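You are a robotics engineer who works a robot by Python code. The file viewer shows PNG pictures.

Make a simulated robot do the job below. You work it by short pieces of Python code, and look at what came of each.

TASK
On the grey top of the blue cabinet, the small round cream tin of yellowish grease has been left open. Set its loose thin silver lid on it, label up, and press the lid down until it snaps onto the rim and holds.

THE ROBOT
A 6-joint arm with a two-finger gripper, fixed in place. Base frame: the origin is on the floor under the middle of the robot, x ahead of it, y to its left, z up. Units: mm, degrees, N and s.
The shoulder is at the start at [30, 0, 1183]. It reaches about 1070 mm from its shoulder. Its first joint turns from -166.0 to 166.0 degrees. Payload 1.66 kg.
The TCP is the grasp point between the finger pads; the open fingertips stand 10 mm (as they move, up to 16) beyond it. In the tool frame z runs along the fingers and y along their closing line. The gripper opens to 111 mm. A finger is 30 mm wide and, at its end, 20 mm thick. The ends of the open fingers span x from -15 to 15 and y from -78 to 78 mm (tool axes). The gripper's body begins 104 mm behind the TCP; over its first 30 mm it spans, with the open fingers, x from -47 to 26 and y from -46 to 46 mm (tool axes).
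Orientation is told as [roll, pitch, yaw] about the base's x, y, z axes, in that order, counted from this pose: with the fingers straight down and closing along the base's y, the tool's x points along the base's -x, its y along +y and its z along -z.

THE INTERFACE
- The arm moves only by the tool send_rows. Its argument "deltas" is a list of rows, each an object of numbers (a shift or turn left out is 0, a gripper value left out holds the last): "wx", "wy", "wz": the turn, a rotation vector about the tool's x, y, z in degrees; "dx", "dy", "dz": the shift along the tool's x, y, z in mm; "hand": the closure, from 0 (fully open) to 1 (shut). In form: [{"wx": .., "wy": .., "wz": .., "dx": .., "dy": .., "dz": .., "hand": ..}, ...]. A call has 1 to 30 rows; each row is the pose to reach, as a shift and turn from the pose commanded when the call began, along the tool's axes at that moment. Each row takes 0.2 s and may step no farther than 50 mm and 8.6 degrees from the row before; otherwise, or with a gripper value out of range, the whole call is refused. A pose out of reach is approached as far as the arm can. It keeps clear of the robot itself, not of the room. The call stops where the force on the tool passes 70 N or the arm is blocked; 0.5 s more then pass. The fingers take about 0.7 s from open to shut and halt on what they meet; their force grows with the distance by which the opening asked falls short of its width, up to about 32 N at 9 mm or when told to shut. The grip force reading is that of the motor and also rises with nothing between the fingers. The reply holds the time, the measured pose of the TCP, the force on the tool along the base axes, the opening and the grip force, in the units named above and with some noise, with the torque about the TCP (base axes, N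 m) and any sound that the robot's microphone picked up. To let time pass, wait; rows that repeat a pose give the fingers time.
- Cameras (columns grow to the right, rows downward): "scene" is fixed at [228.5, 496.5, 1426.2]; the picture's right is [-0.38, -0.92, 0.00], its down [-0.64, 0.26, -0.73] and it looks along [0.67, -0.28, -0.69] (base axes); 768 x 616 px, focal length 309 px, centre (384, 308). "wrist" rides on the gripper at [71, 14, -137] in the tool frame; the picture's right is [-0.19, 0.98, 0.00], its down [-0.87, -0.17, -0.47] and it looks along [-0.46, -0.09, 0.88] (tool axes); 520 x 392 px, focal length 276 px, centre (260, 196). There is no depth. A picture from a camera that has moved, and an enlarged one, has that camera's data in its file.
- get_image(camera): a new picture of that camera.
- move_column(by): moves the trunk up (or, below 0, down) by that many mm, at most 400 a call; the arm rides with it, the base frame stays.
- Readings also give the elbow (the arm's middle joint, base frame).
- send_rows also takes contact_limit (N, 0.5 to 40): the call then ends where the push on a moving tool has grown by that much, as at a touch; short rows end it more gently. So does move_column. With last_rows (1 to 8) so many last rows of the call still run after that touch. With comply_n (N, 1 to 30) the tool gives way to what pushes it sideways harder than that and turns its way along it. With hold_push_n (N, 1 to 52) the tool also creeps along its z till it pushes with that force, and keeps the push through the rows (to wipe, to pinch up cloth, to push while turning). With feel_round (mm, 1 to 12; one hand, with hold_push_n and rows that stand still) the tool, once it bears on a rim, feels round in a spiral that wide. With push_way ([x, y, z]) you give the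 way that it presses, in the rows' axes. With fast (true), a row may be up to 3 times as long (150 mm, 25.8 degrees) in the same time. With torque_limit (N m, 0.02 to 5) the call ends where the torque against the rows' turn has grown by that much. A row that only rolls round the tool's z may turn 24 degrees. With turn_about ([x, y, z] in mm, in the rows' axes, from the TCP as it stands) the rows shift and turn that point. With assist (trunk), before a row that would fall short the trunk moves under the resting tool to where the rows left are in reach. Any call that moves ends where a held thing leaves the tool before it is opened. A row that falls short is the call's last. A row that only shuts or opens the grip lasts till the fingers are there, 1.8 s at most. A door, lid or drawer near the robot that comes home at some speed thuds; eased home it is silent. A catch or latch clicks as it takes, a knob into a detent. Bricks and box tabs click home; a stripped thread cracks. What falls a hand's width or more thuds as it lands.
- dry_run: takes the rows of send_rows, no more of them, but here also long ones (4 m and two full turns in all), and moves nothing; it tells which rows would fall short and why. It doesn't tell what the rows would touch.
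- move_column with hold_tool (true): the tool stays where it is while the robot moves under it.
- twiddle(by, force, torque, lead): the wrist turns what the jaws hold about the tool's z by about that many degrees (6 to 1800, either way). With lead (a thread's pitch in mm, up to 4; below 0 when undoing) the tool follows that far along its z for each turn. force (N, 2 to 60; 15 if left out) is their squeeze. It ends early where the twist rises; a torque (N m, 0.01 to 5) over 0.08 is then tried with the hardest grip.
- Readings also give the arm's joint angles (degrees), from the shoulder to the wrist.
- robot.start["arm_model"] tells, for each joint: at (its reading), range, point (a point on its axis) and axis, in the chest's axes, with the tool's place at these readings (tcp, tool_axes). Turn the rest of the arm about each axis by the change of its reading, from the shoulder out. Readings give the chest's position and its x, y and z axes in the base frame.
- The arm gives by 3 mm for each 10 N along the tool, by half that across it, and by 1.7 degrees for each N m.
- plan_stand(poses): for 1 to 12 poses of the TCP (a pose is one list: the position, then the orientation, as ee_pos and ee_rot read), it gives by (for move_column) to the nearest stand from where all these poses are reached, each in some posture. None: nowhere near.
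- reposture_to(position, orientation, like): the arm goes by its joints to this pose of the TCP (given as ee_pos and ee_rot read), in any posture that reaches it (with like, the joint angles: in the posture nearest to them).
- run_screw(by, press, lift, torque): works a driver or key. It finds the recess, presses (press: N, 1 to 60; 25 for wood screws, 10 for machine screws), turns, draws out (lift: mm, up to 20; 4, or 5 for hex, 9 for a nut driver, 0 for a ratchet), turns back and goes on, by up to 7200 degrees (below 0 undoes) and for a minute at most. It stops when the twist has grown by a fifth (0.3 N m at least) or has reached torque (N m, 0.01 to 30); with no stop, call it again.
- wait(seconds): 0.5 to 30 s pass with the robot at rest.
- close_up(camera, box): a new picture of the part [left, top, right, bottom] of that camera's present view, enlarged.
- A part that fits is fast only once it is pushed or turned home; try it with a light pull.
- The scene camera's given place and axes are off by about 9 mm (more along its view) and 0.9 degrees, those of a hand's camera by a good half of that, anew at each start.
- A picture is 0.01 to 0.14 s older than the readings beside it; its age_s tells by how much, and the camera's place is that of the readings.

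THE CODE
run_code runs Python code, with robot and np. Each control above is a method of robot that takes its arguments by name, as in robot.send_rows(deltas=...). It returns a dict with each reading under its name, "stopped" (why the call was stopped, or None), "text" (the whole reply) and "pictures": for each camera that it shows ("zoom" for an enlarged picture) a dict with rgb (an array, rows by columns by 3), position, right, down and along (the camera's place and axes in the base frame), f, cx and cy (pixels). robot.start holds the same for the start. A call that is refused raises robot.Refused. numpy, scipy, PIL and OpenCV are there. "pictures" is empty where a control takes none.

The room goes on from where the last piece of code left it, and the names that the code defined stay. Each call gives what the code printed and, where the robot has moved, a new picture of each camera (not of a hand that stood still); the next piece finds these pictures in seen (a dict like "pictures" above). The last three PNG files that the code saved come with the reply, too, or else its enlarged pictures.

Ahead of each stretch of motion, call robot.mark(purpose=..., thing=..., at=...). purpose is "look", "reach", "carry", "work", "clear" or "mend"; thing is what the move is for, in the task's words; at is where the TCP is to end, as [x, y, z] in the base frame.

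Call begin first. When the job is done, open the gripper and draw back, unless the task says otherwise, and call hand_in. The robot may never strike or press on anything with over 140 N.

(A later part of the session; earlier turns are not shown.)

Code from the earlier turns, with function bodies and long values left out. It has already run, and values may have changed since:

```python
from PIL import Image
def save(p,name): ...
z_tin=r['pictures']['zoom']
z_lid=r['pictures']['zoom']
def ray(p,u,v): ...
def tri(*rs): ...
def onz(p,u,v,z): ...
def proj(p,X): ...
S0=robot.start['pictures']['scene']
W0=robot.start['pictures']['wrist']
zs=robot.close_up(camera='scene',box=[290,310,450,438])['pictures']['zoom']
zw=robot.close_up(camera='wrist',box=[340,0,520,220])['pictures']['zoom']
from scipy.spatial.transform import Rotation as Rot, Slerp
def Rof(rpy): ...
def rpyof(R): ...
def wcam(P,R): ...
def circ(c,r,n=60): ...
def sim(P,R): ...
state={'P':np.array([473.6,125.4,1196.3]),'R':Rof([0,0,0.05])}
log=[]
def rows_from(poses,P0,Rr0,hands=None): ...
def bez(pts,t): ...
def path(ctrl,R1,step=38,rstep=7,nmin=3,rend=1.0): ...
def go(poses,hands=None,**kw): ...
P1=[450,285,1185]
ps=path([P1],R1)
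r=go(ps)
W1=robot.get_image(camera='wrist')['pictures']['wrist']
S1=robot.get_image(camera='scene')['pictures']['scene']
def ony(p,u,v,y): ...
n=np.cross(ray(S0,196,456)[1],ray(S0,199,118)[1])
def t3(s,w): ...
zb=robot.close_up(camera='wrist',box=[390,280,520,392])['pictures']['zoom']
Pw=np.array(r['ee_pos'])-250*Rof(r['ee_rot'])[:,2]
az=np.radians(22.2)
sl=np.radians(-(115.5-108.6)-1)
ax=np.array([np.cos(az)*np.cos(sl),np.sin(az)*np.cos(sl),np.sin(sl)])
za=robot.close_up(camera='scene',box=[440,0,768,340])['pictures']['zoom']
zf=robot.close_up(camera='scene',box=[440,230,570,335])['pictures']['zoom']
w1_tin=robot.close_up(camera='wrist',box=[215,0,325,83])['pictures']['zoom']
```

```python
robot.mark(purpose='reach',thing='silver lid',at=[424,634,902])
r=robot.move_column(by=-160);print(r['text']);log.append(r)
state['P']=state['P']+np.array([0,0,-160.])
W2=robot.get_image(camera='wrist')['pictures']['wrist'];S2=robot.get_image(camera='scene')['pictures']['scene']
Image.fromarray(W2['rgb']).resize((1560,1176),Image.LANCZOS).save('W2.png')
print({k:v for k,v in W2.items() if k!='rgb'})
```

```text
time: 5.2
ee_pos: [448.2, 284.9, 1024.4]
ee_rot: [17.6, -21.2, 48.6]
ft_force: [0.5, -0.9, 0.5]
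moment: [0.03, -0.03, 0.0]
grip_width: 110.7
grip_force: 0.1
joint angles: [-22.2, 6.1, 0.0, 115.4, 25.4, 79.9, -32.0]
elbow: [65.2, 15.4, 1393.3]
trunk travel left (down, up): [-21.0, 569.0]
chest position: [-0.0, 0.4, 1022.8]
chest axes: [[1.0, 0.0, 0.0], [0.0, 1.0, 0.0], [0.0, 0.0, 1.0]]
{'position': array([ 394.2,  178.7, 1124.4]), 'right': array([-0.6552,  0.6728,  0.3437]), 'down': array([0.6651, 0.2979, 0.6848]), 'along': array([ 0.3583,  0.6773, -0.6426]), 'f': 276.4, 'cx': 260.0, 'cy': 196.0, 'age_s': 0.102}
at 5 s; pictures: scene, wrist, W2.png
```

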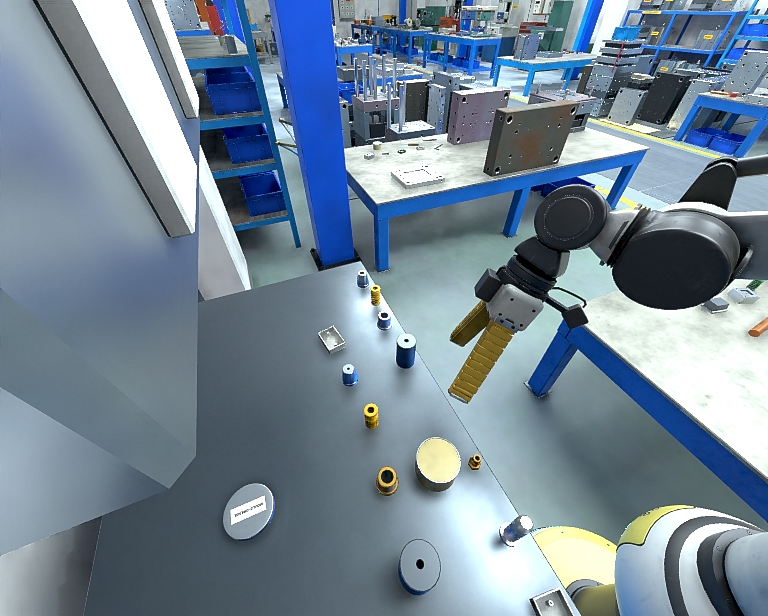

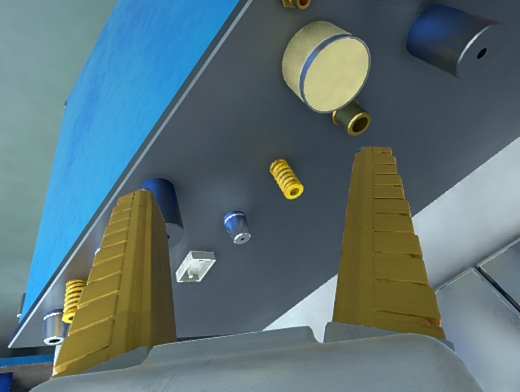

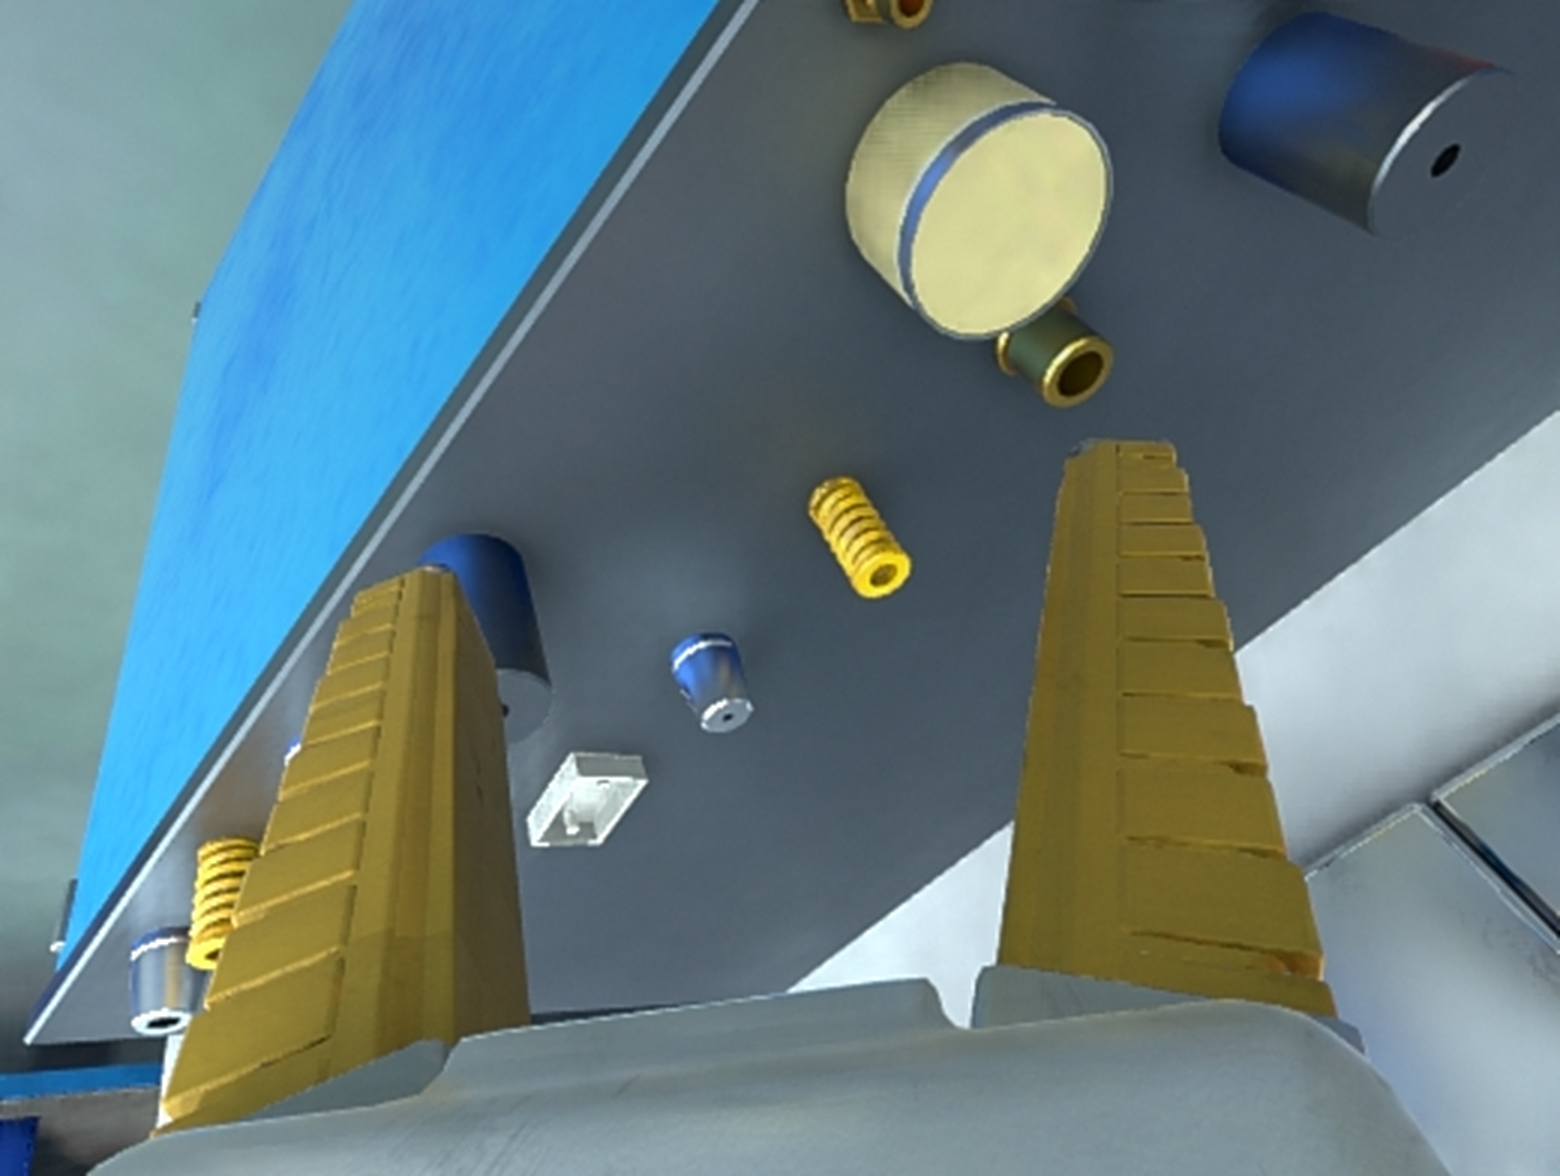

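```python
Pw=np.array(r['ee_pos'])-250*Rof(r['ee_rot'])[:,2];print(Pw,proj(S2,Pw))
az=np.radians(22.2);er=np.array([np.cos(az),np.sin(az),0]);en=np.array([-np.sin(az),np.cos(az),0])
for k,(u,v) in {'wrist top':(578,184),'wrist front':(534,220),'neck':(640,204),'drum top':(700,202),'lever':(724,156),'lever front':(706,170),'rod':(767,156),'arm':(767,212),'drum bot':(665,309)}.items():
    o,d=ray(S2,u,v);out=[]
    for off in(-40,0,40):
        t=((Pw+off*en-o)@en)/(d@en);X=o+t*d-Pw;out.append((round(X@er),round(X[2])))
    print(k,out)
za=robot.close_up(camera='scene',box=[440,130,768,410])['pictures']['zoom'];save(za,'za.png')
w2_tin=robot.close_up(camera='wrist',box=[250,10,420,140])['pictures']['zoom'];save(w2_tin,'w2_tin.png')
w2_parts=robot.close_up(camera='wrist',box=[160,150,340,290])['pictures']['zoom'];save(w2_parts,'w2_parts.png')
print('panel',tri(ray(W1,1280/3,655/3),ray(W2,1425/3,800/3)))
```

```text
[ 447.91466918  170.26951101 1246.57058667] [569.16246172 226.63042959]
wrist top [(19, 33), (10, 47), (0, 61)]
wrist front [(53, -26), (41, -7), (28, 13)]
neck [(-48, 30), (-51, 44), (-54, 58)]
drum top [(-92, 47), (-90, 59), (-89, 72)]
lever [(-86, 88), (-85, 96), (-85, 105)]
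lever front [(-80, 74), (-80, 84), (-80, 94)]
rod [(-111, 93), (-108, 101), (-105, 110)]
arm [(-137, 52), (-132, 64), (-126, 76)]
drum bot [(-127, -74), (-122, -50), (-118, -26)]
panel (array([ 407.20969518, 1038.75439496,  989.5688961 ]), [np.float64(0.41864138850414817), np.float64(0.4186413885040197)])
at 5 s; pictures: za.png, w2_tin.png, w2_parts.png
```

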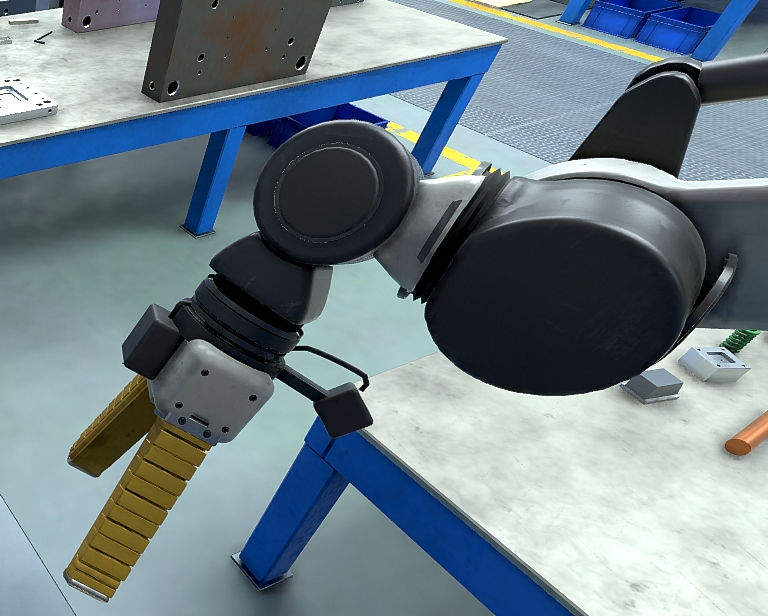

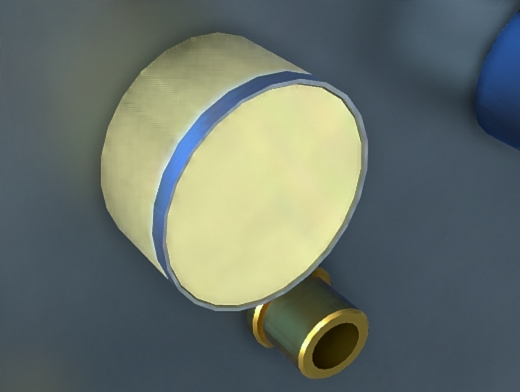

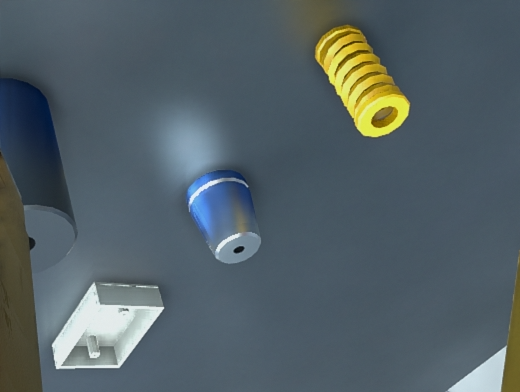

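```python
from scipy.optimize import least_squares
from scipy.ndimage import map_coordinates, gaussian_filter
def fitcirc(p,pts,z):
    X=np.array([onz(p,u,v,z) for u,v in pts])[:,:2]
    s=least_squares(lambda q:np.linalg.norm(X-q[:2],axis=1)-q[2],[*X.mean(0),38],loss='soft_l1',f_scale=0.2)
    return s.x,np.abs(s.fun).mean()
lidpts=[(420,125),(500,151),(536,207),(543,270),(520,360),(460,446),(400,492),(330,511),(260,496),(215,445),(199,370),(218,290),(270,205),(340,148)]
print('lid',fitcirc(z_lid,lidpts,894.7))
lidb=[(554,280),(540,345),(500,420),(440,480),(390,508),(335,518),(548,225)]
for z in (890,888,886,884): print(z,fitcirc(z_lid,lidb,z))
tinpts=[(316,152),(390,168),(453,220),(486,295),(486,374),(445,436),(375,466),(297,453),(230,399),(193,316),(199,232),(247,173)]
print('tin',fitcirc(z_tin,tinpts,935.6))
tinb=[(178,365),(187,415),(215,466),(265,510),(340,526),(400,508),(437,474)]
for z in (892,888,884): print(z,fitcirc(z_tin,tinb,z))
tw=[(299,79),(343,92),(367,138),(364,182),(334,250),(292,290),(222,311),(180,291),(163,240),(176,183),(220,120),(268,88)]
for z in (932,935.6,939):print('tin w2',z,fitcirc(w2_tin,tw,z))
twb=[(101,165),(108,125),(130,88),(170,50),(220,33),(104,190)]
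for z in (892,888,884): print(z,fitcirc(w2_tin,twb,z))
R2=Rof([0,0,90]);P2=[424,572,935]
ps=path([[434,480,1012],P2],R2)
for P,R in ps: print(P.round(0),rpyof(R).round(0),(P-250*R[:,2]).round(0),(P-78*R[:,1]+12*R[:,2]).round(0))
print(robot.dry_run(deltas=rows_from(ps+[(np.array([424,634,900.]),R2)],state['P'],state['R']))['text'])
```

```text
lid (array([422.11438488, 632.83696484,  35.60281819]), np.float64(0.20804976017182245))
890 (array([421.15672017, 632.19015143,  35.60745471]), np.float64(0.0853741361990907))
888 (array([421.8753364 , 632.69624682,  35.74024561]), np.float64(0.08569230609690948))
886 (array([422.59395266, 633.20234198,  35.87303623]), np.float64(0.08601046776795686))
884 (array([423.31256897, 633.70843694,  36.00582662]), np.float64(0.08632862237993269))
tin (array([365.82742673, 349.39114527,  33.44264289]), np.float64(0.18534337160446826))
892 (array([366.06937375, 349.18993708,  32.98694813]), np.float64(0.14189805728920998))
888 (array([367.09927908, 348.08709213,  33.23372699]), np.float64(0.14295658232994615))
884 (array([368.12917931, 346.98425352,  33.48050005]), np.float64(0.14401477255134815))
tin w2 932 (array([369.53734265, 348.60219591,  31.43324337]), np.float64(0.19983289466260098))
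tin w2 935.6 (array([369.99884138, 345.42220229,  30.84464984]), np.float64(0.19621930777659694))
tin w2 939 (array([370.43470174, 342.41889837,  30.28877149]), np.float64(0.19280325281917232))
892 (array([369.76891607, 346.91813991,  31.07870277]), np.float64(0.2687316098804491))
888 (array([369.34808569, 349.82124863,  31.61951697]), np.float64(0.2731033455916248))
884 (array([368.92727724, 352.72453783,  32.16048391]), np.float64(0.2774703781754398))
[ 449.  292. 1025.] [ 17. -21.  50.] [ 450.  181. 1248.] [512. 255. 993.]
[ 448.  313. 1023.] [ 15. -20.  53.] [ 451.  209. 1250.] [512. 278. 993.]
[ 445.  349. 1019.] [ 12. -18.  58.] [ 451.  257. 1251.] [512. 317. 992.]
[ 442.  384. 1013.] [ 10. -16.  63.] [ 450.  305. 1250.] [512. 356. 989.]
[ 439.  419. 1006.] [  8. -13.  68.] [ 448.  353. 1247.] [511. 395. 984.]
[436. 453. 996.] [  6. -11.  73.] [ 445.  401. 1241.] [510. 434. 977.]
[433. 486. 985.] [ 4. -8. 78.] [ 441.  448. 1232.] [508. 472. 968.]
[429. 519. 970.] [ 2. -5. 82.] [ 436.  494. 1219.] [506. 509. 955.]
[426. 549. 952.] [ 1. -2. 87.] [ 430.  539. 1202.] [504. 545. 939.]
[425. 566. 939.] [ 0. -1. 89.] [ 425.  564. 1189.] [503. 565. 927.]
[424. 572. 935.] [ 0.  0. 90.] [ 424.  572. 1185.] [502. 572. 923.]
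every row is in reach
at 5 s; pictures: scene, wrist
```

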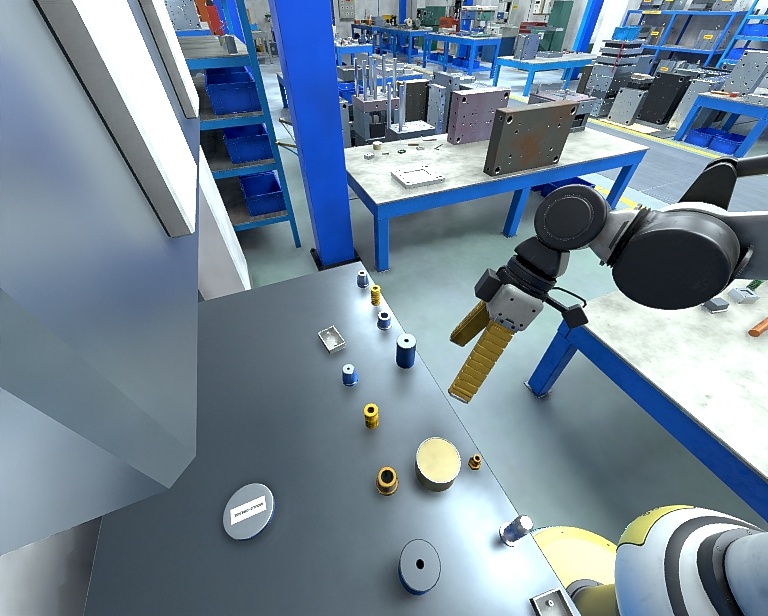

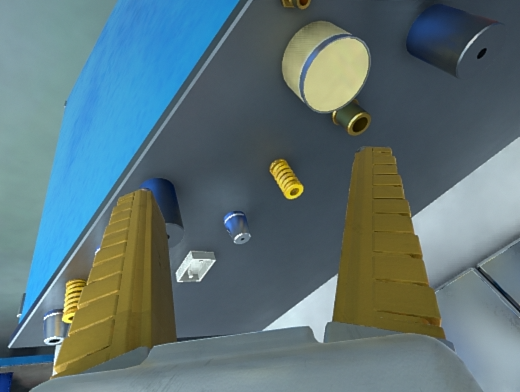

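```python
P2=[424,572,928]
ps=path([[434,470,1005],P2],R2)
hands=[0.22*min(1,(i+1)/(len(ps)-3)) for i in range(len(ps))]
r=go(ps,hands)
W3=robot.get_image(camera='wrist')['pictures']['wrist'];S3=robot.get_image(camera='scene')['pictures']['scene']
Image.fromarray(W3['rgb']).resize((1560,1176),Image.LANCZOS).save('W3.png')
Image.fromarray(S3['rgb']).resize((1536,1232),Image.LANCZOS).save('S3.png')
print({k:v for k,v in W3.items() if k!='rgb'})
```

```text
time: 7.8
ee_pos: [423.7, 571.7, 928.8]
ee_rot: [0.2, 0.1, 90.1]
ft_force: [0.1, -0.9, 0.1]
moment: [0.07, -0.04, 0.0]
grip_width: 86.7
grip_force: 1.1
joint angles: [-55.4, 45.5, 0.0, 108.0, 0.0, 90.3, -34.6]
elbow: [183.2, 218.7, 1285.9]
joints allow a turn about the tool's z of: [200.0, -130.0]
trunk travel left (down, up): [-21.0, 569.0]
chest position: [-0.1, 0.3, 1022.7]
chest axes: [[1.0, 0.0001, 0.0001], [-0.0001, 1.0, 0.0002], [-0.0001, -0.0002, 1.0]]
cmd [424. 572. 928.] [ 0.  0. 90.]
{'position': array([ 410.9,  499.7, 1066.3]), 'right': array([-0.9819,  0.1894,  0.002 ]), 'down': array([0.1682, 0.8673, 0.4684]), 'along': array([ 0.087 ,  0.4603, -0.8835]), 'f': 276.4, 'cx': 260.0, 'cy': 196.0, 'age_s': 0.101}
at 8 s; pictures: scene, wrist, W3.png, S3.png
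```

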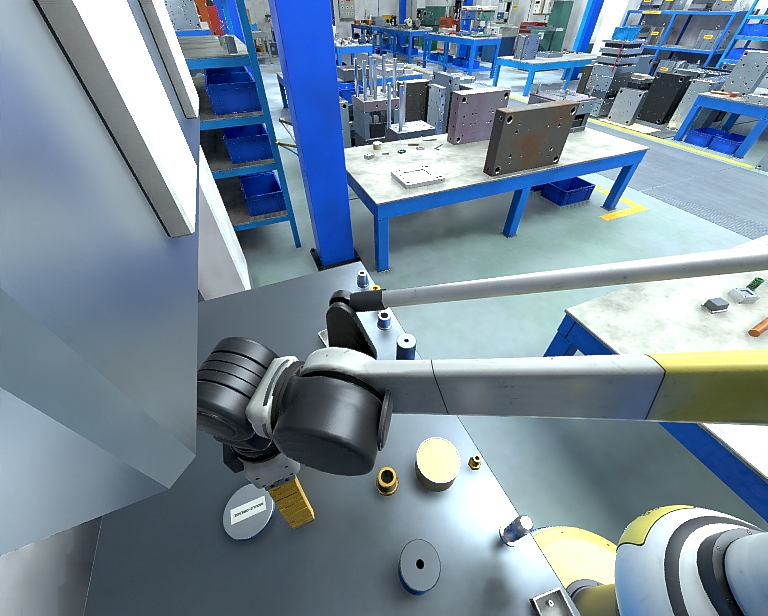

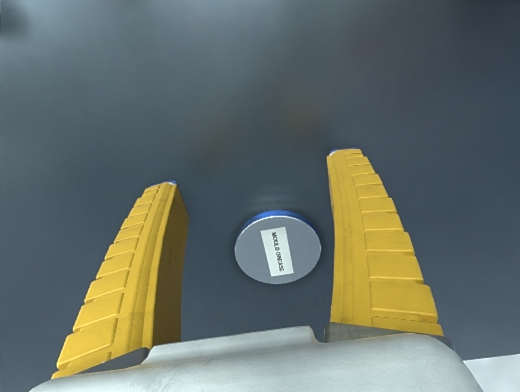

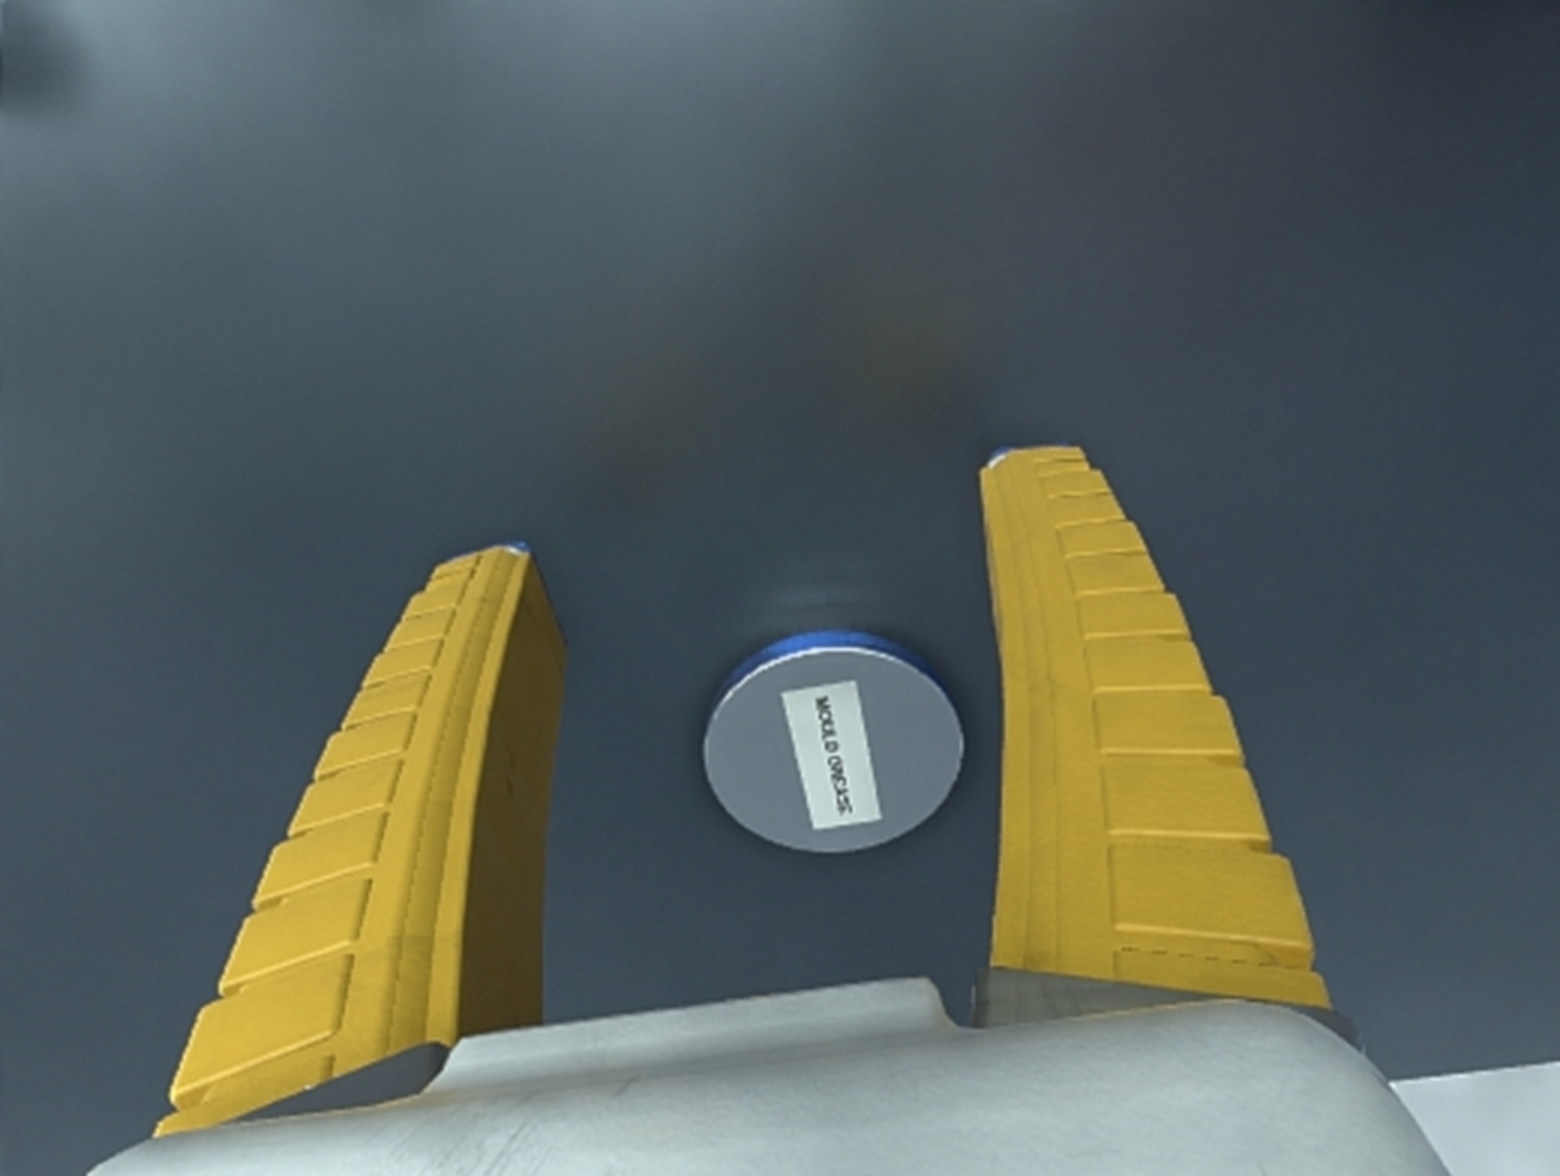

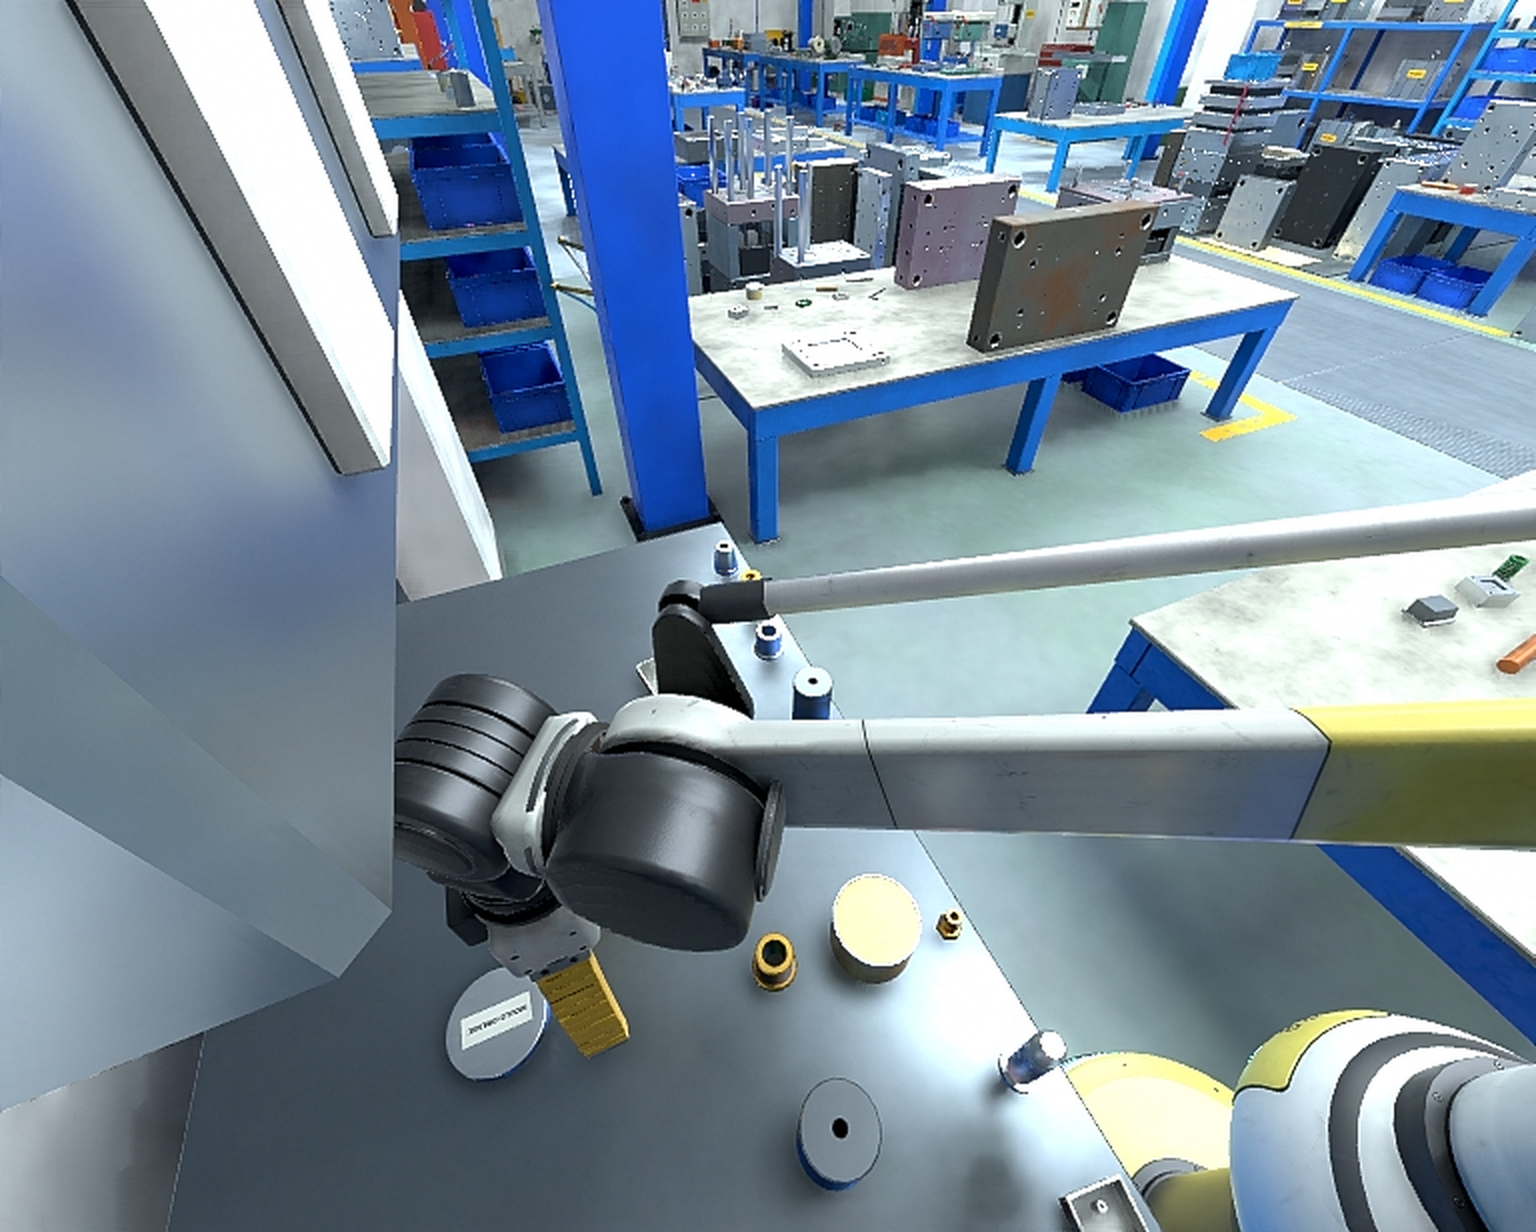

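```python
def armray(S,r,u,v):
    Pw=np.array(r['ee_pos'])-250*Rof(r['ee_rot'])[:,2];Rz=Rot.from_euler('z',-r['joint angles'][0],degrees=True).as_matrix()
    o,d=ray(S,u,v);return Rz.T@(o-Pw),Rz.T@d
print('lever top',tri(armray(S2,log[1],724,156),armray(S3,log[2],340,290)))
w3_lid=robot.close_up(camera='wrist',box=[220,200,340,292])['pictures']['zoom'];
Image.fromarray(w3_lid['rgb']).resize((1040,784),Image.LANCZOS).save('w3_lid.png')
w3_f=robot.close_up(camera='wrist',box=[135,110,385,298])['pictures']['zoom'];
Image.fromarray(w3_f['rgb']).resize((1040,784),Image.LANCZOS).save('w3_f.png')
s3_f=robot.close_up(camera='scene',box=[210,450,338,553])['pictures']['zoom'];save(s3_f,'s3_f.png')
s_parts2=robot.close_up(camera='scene',box=[330,430,540,600])['pictures']['zoom']
print(w3_lid['position'],w3_f['position'],w3_lid['along'],w3_f['along'])
```

```text
lever top (array([-90.0869512 , -73.9394902 ,  77.82152294]), [np.float64(4.750589331094044), np.float64(4.750589331094039)])
[ 410.9  499.7 1066.3] [ 410.9  499.7 1066.3] [ 0.087   0.4603 -0.8835] [ 0.087   0.4603 -0.8835]
at 8 s; pictures: w3_lid.png, w3_f.png, s3_f.png
```

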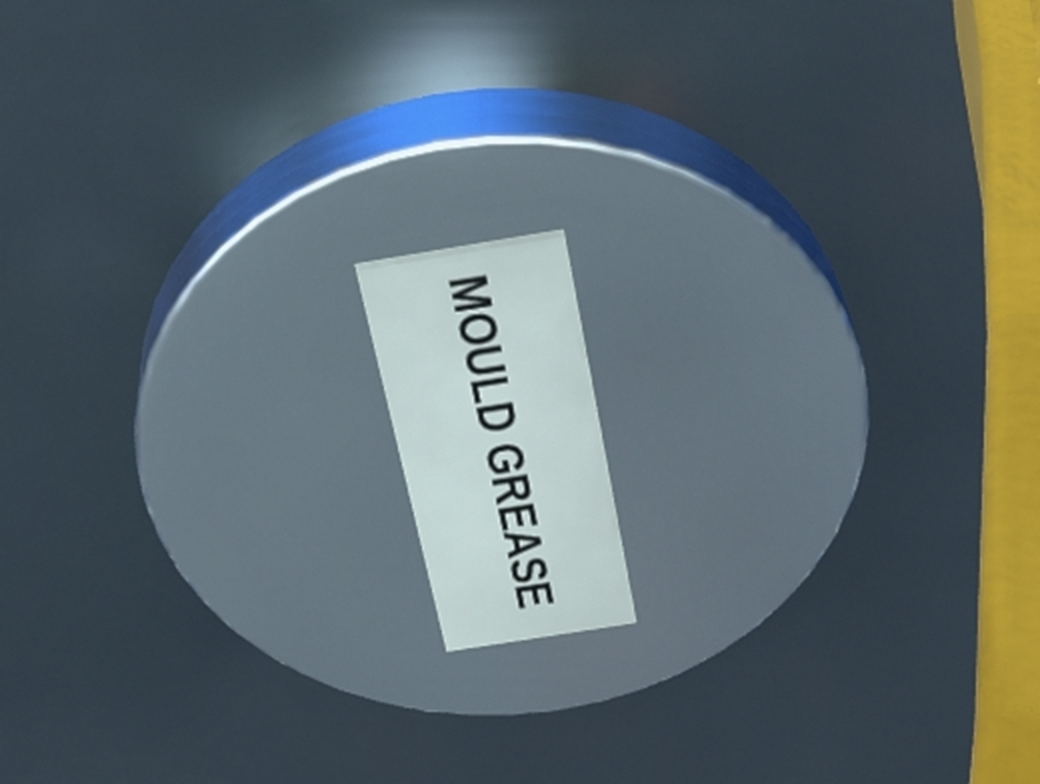

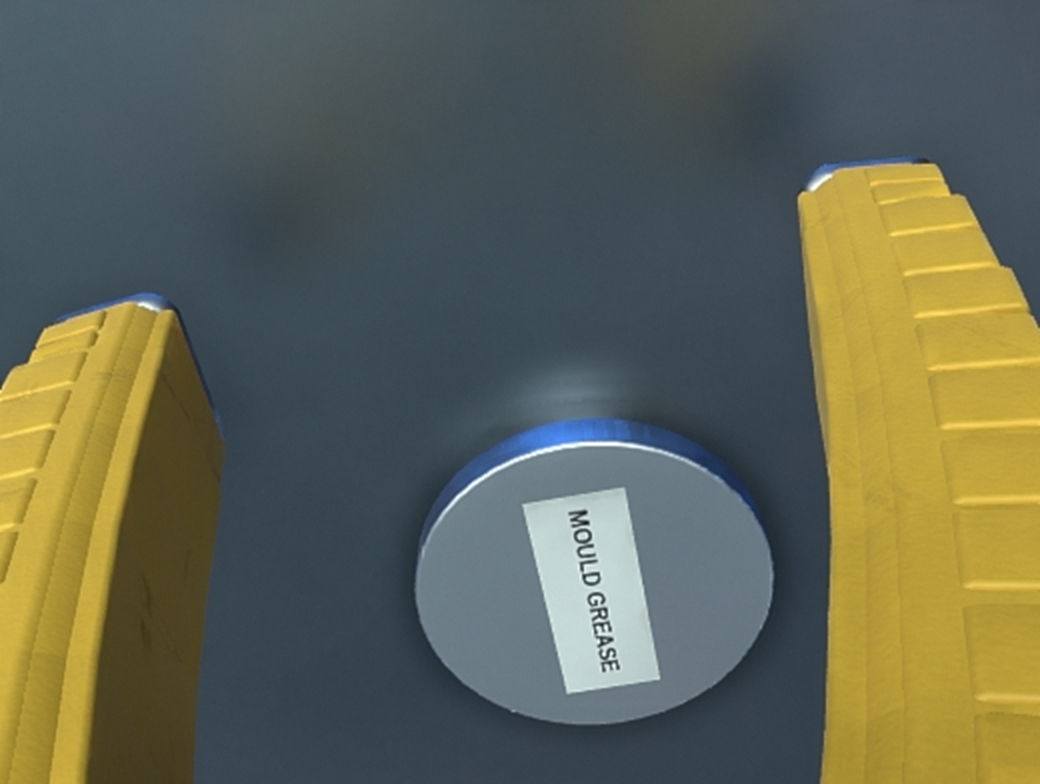

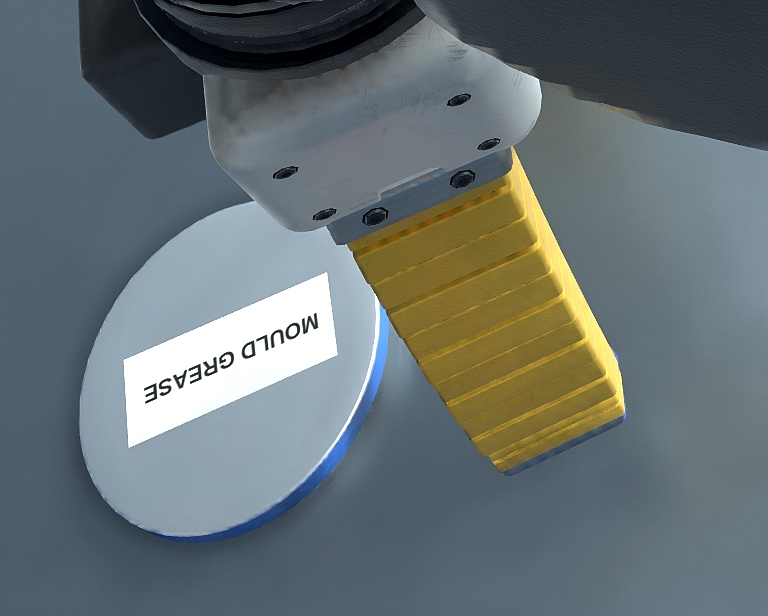

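```python
def zoomcam(p,s,cx,cy,W=768,H=616):
    q=dict(p);q['f']=p['f']*s;q['cx']=W/2-(cx-p['cx'])*s;q['cy']=H/2-(cy-p['cy'])*s;return q
def sc(p,k):
    q=dict(p);q['f']=p['f']*k;q['cx']=p['cx']*k;q['cy']=p['cy']*k;return q
za1=zoomcam(S1,616/340,556,170)
def nrm(p,u,v): return np.array([(u-p['cx'])/p['f'],(v-p['cy'])/p['f']])
def Rc(p):
    M=np.stack([p['right'],p['down'],p['along']],1);U,_,V=np.linalg.svd(M);return U@V
Ws=[W0,W1,W2,W3];Rd=[robot.start,log[0],log[1],log[2]]
Tp=[Rof(r_['ee_rot']).T@(w['position']-np.array(r_['ee_pos'])) for w,r_ in zip(Ws,Rd)];print(np.round(Tp,1))
RcT=Rot.from_matrix([Rof(r_['ee_rot']).T@Rc(w) for w,r_ in zip(Ws,Rd)]).mean().as_matrix();pcT=np.array([71.2,13.7,-137.0])
print(RcT.T.round(3))
# observations: (view, name, normalised xy, sigma in native px); view 'S' or index of wrist pose
obs=[]
def ob(view,name,p,u,v,s=0.3): obs.append((view,name,nrm(p,u,v),s/290))
ob('S','spring',zs,388.5,481);ob(0,'spring',zw,442.5,117.5,.5);ob(1,'spring',sc(W1,3),752,370,.5);ob(2,'spring',w2_parts,384,117)
ob('S','cone',zs,280,282.5);ob(0,'cone',zw,424,243,.5);ob(1,'cone',sc(W1,3),643,503,.5);ob(2,'cone',w2_parts,238.5,249.5)
ob('S','cyl',zs,559.5,147.5);ob(0,'cyl',zw,295,276,.8);ob(1,'cyl',sc(W1,3),449,439,.5)
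ob('S','bush',sc(S0,2),774,951,.6);ob(1,'bush',w1_tin,396,331);ob(2,'bush',w2_tin,337,345)
ob('S','big',sc(S0,2),840,1128,.5);ob(1,'big',sc(W1,3),1126,31,.5);ob(2,'big',sc(W2,3),1446,160,.5)
ob('S','corner',sc(S0,2),722,522,1);ob(1,'corner',sc(W1,3),87,786,1);ob(2,'corner',sc(W2,3),30,1044,1)
for i,(a,b) in enumerate(zip([(484,208),(496,303),(256,411),(250,309)],[(355,264),(564,229),(636,622),(447,652)])):
    ob('S',f'L{i}',z_lid,*a,.2);ob(3,f'L{i}',sc(w3_lid,2),*b,.2)
screws=[(0,sc(S0,2),[(1161,247),(1214,257),(1140,295),(1191,310)],.7),(1,za1,[(399,298),(454,328),(364,346),(417,375),(366,366),(395,381)],.6),
(2,za,[(205,373),(243,389),(181,405),(218,420),(184,424),(207,434)],.5),(3,s3_f,[(285,172),(459,100),(324,214),(489,144),(375,216),(463,179)],.3)]
mirror=[((175,310),(798,197)),((104,312),(866,167)),((100,326),(872,183)),((97,343),(877,202)),((82,381),(890,236))]
tw1=[(380,100),(374,143),(357,188),(330,225),(294,251),(248,263),(200,251),(168,221),(150,180),(144,130),(155,80),(178,35),(356,15),(375,58)]
l3t=[(135,430),(150,515),(200,595),(290,668),(400,706),(490,715),(600,700),(710,655),(800,580),(850,500),(868,415)]
l3b=[(505,87),(420,97),(320,135),(230,197),(170,277),(600,97),(690,132),(770,190),(825,262)]
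circs=[('S','tinT',z_tin,tinpts,.3),('S','tinB',z_tin,tinb,.4),(2,'tinT',w2_tin,tw,.5),(2,'tinB',w2_tin,twb,.6),(1,'tinT',w1_tin,tw1,.4),
('S','lidT',z_lid,lidpts,.3),('S','lidB',z_lid,lidb,.3),(3,'lidT',sc(w3_lid,2),l3t,.3),(3,'lidB',sc(w3_lid,2),l3b,.3)]
extra=[]
def solve(verbose=True):
    names=sorted({o[1] for o in obs});nW=len(Ws)
    def cam0(view): 
        p=S0 if view=='S' else Ws[view];return np.array(p['position'],float),Rc(p)
    X0=[]
    for nme in names:
        rs=[]
        for v,n_,xy,s in obs:
            if n_==nme: o,R=cam0(v);d=R@np.r_[xy,1];rs.append((o,d/np.linalg.norm(d)))
        X0.append(tri(*rs)[0])
    init={'S':np.zeros(6),'W':np.zeros(6),'N':np.zeros(6*nW),'X':np.ravel(X0),'scr':np.array([17,46,-140,17,46,-115,9,46,-105,0.]),
      'mir':np.ravel([[14,44+3*i,10] for i in range(len(mirror))]),'g':np.array([368,349,930,32,32,423,633,893,35,885.])}
    idx={};k=0
    for a,b in init.items(): idx[a]=slice(k,k+len(b));k+=len(b)
    def cams(x):
        S=x[idx['S']];W=x[idx['W']];N=x[idx['N']].reshape(-1,6);C={};T={}
        o,R=cam0('S');C['S']=(o+R@S[:3],R@Rot.from_rotvec(S[3:],degrees=True).as_matrix())
        dR=Rot.from_rotvec(W[3:],degrees=True).as_matrix();C['T']=(pcT+RcT@W[:3],RcT@dR)
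        for i in range(nW):
            o,R=cam0(i);Rt=R@RcT.T;Pt=o-Rt@pcT
            Rt=Rot.from_rotvec(N[i,3:],degrees=True).as_matrix()@Rt;Pt=Pt+N[i,:3];T[i]=(Pt,Rt)
            C[i]=(Pt+Rt@C['T'][0],Rt@C['T'][1])
        return C,T
    def pr(c,X): y=c[1].T@(X-c[0]);return y[:2]/y[2]
    def res(x,det=False):
        C,T=cams(x);X=x[idx['X']].reshape(-1,3);g=x[idx['g']];out={}
        out['prior']=np.r_[x[idx['S']]/[5,5,9,.5,.5,.5],x[idx['W']]/[3,3,5,.3,.3,.3],(x[idx['N']].reshape(-1,6)/[.4,.4,.4,.1,.1,.1]).ravel()]
        out['pts']=np.concatenate([(pr(C[v],X[names.index(n_)])-xy)/s for v,n_,xy,s in obs])
        q=x[idx['scr']];e=[[q[9]/0.5]]
        for i,p,uv,s in screws:
            for j,(u,v) in enumerate(uv):
                if u is None: continue
                t=q[3*(j//2):3*(j//2)+3]*[1 if j%2 else -1,1,1]+[q[9],0,0]
                e.append((pr(C['S'],T[i][0]+T[i][1]@t)-nrm(p,u,v))/(s/290))
        out['scr']=np.concatenate(e);m=x[idx['mir']].reshape(-1,3)
        out['mir']=np.concatenate([np.r_[pr(C['T'],mm*[1,-1,1])-nrm(sc(w3_f,2),*a),pr(C['T'],mm)-nrm(sc(w3_f,2),*b)]/(0.8/290) for mm,(a,b) in zip(m,mirror)])
        G={'tinT':(g[0],g[1],g[2],g[3]),'tinB':(g[0],g[1],g[9],g[4]),'lidT':(g[5],g[6],g[7],g[8]),'lidB':(g[5],g[6],g[9],g[8])};e=[]
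        for v,n_,p,uv,s in circs:
            o,R=C[v];d=np.array([R@np.r_[nrm(p,*a),1] for a in uv]);t=(G[n_][2]-o[2])/d[:,2];Y=o+d*t[:,None]
            e.append((np.linalg.norm(Y[:,:2]-G[n_][:2],axis=1)-G[n_][3])/(t*s/290*1.2))
        out['circ']=np.concatenate(e)
        out['lab']=np.array([(X[names.index(f'L{i}'),2]-g[7]-0.4)/0.2 for i in range(4)])
        for i,f in enumerate(extra): out[f'x{i}']=np.atleast_1d(f(C,T,g))
        return out if det else np.concatenate(list(out.values()))
    s=least_squares(res,np.concatenate(list(init.values())).astype(float),loss='soft_l1',f_scale=2)
    sd=np.sqrt(np.diag(np.linalg.pinv(s.jac.T@s.jac)))
    if verbose:
        for a in ('S','W','scr','mir','g'): print(a,s.x[idx[a]].round(2),'\n   sd',sd[idx[a]].round(2))
        print(dict(zip(names,s.x[idx['X']].reshape(-1,3).round(1).tolist())))
        print({a:round(float(np.sqrt(np.mean(b**2))),2) for a,b in res(s.x,True).items()});print(s.x[idx['N']].reshape(-1,6).round(2))
    return cams(s.x),s.x[idx['g']],dict(zip(names,s.x[idx['X']].reshape(-1,3)))
np.set_printoptions(suppress=True,linewidth=150)
(C,T),g,XX=solve()
for i in T: print(T[i][0].round(1),rpyof(T[i][1]).round(2))
```

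```text
[[  71.3   12.8 -136.2]
 [  71.5   12.8 -138.3]
 [  71.4   12.5 -137.6]
 [  72.2   13.4 -137.3]]
[[-0.191  0.982  0.001]
 [-0.866 -0.168 -0.471]
 [-0.462 -0.091  0.882]]
S [-5.83 -2.41 -3.63 -1.13 -0.08  0.64] 
   sd [1.56 2.21 1.45 0.16 0.2  0.12]
W [ 3.42 -0.7  -8.18 -0.04  0.12  0.39] 
   sd [1.24 1.2  1.39 0.15 0.17 0.11]
scr [  15.09   43.44 -144.12   15.14   43.35 -119.94    8.19   44.76 -112.79   -0.45] 
   sd [0.2  0.84 1.79 0.21 0.84 1.77 0.2  0.85 1.75 0.52]
mir [ 12.25  45.9    9.49  15.45  54.94   6.88  14.51  54.79   3.64  13.46  54.31  -0.21  13.09  52.99 -10.78] 
   sd [3.98 2.85 9.89 3.77 3.39 9.7  3.84 3.38 9.51 3.91 3.36 9.29 3.94 3.28 8.66]
g [361.82 359.17 924.92  33.91  33.98 420.06 648.46 888.72  36.16 880.03] 
   sd [0.89 0.68 1.39 0.15 0.45 1.21 1.23 1.81 0.22 1.81]
{'L0': [430.0, 623.6, 889.2], 'L1': [410.0, 623.6, 889.2], 'L2': [410.1, 673.7, 889.1], 'L3': [430.1, 673.7, 889.2], 'big': [258.9, 447.2, 949.8], 'bush': [372.5, 440.6, 915.1], 'cone': [580.4, 434.7, 918.9], 'corner': [956.8, 274.9, 879.4], 'cyl': [576.4, 310.6, 949.9], 'spring': [477.1, 426.7, 929.1]}
{'prior': 0.76, 'pts': 0.43, 'scr': 2.25, 'mir': 0.29, 'circ': 0.48, 'lab': 0.18}
[[ 0.11 -0.04 -0.15 -0.01 -0.05 -0.05]
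 [-0.21 -0.12 -0.33 -0.07  0.02  0.05]
 [ 0.26 -0.02  0.53  0.07  0.03 -0.03]
 [-0.18  0.15 -0.01 -0.09  0.01 -0.01]]
[ 473.6  124.4 1195.8] [ 0.01 -0.14  0.11]
[ 449.   283.9 1184.7] [ 17.36 -21.25  48.72]
[ 449.5  283.7 1025. ] [ 17.59 -21.24  48.54]
[423.9 570.8 929.1] [ 0.2   0.2  90.07]
at 8 s; pictures: none, as the robot has not moved
```

```python
def fixcam(p,view):
    o,R=C[view];q=dict(p);q['position']=o;q['right'],q['down'],q['along']=R.T;return q
q=np.array([15.09,43.44,-144.12,15.14,43.35,-119.94,8.19,44.76,-112.79,-0.45])
for i,p,uv,s in screws:
    c=fixcam(p,'S')
    print(i,[(proj(c,T[i][0]+T[i][1]@(q[3*(j//2):3*(j//2)+3]*[1 if j%2 else -1,1,1]+[q[9],0,0]))-np.array(a)).round(1).tolist() for j,a in enumerate(uv)],p['f']/308.9)
def crop(p,box,k,name):
    Image.fromarray(p['rgb']).crop(box).resize(((box[2]-box[0])*k,(box[3]-box[1])*k),Image.BICUBIC).save(name)
crop(za,(150,350,270,450),8,'c2.png');crop(S1,(520,150,610,225),10,'c1.png');crop(S0,(555,105,645,180),10,'c0.png')
```

```text
0 [[1.4, -3.5], [-2.1, 1.8], [3.2, -2.0], [-1.9, 0.6]] 2.0
1 [[-0.4, -0.6], [-0.6, -0.4], [0.1, -0.2], [-0.3, -0.5], [1.1, 0.2], [0.4, 0.6]] 1.811764705882353
2 [[-0.9, -0.6], [8.2, 8.3], [-3.2, -0.1], [5.7, 9.0], [-2.9, -3.2], [-1.2, -0.2]] 2.2003884752347043
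3 [[2.0, -0.4], [-0.6, -0.5], [1.6, -0.5], [-0.6, -0.2], [0.0, 0.7], [-1.1, 0.2]] 5.981547426351571
at 8 s; pictures: c2.png, c1.png, c0.png
```

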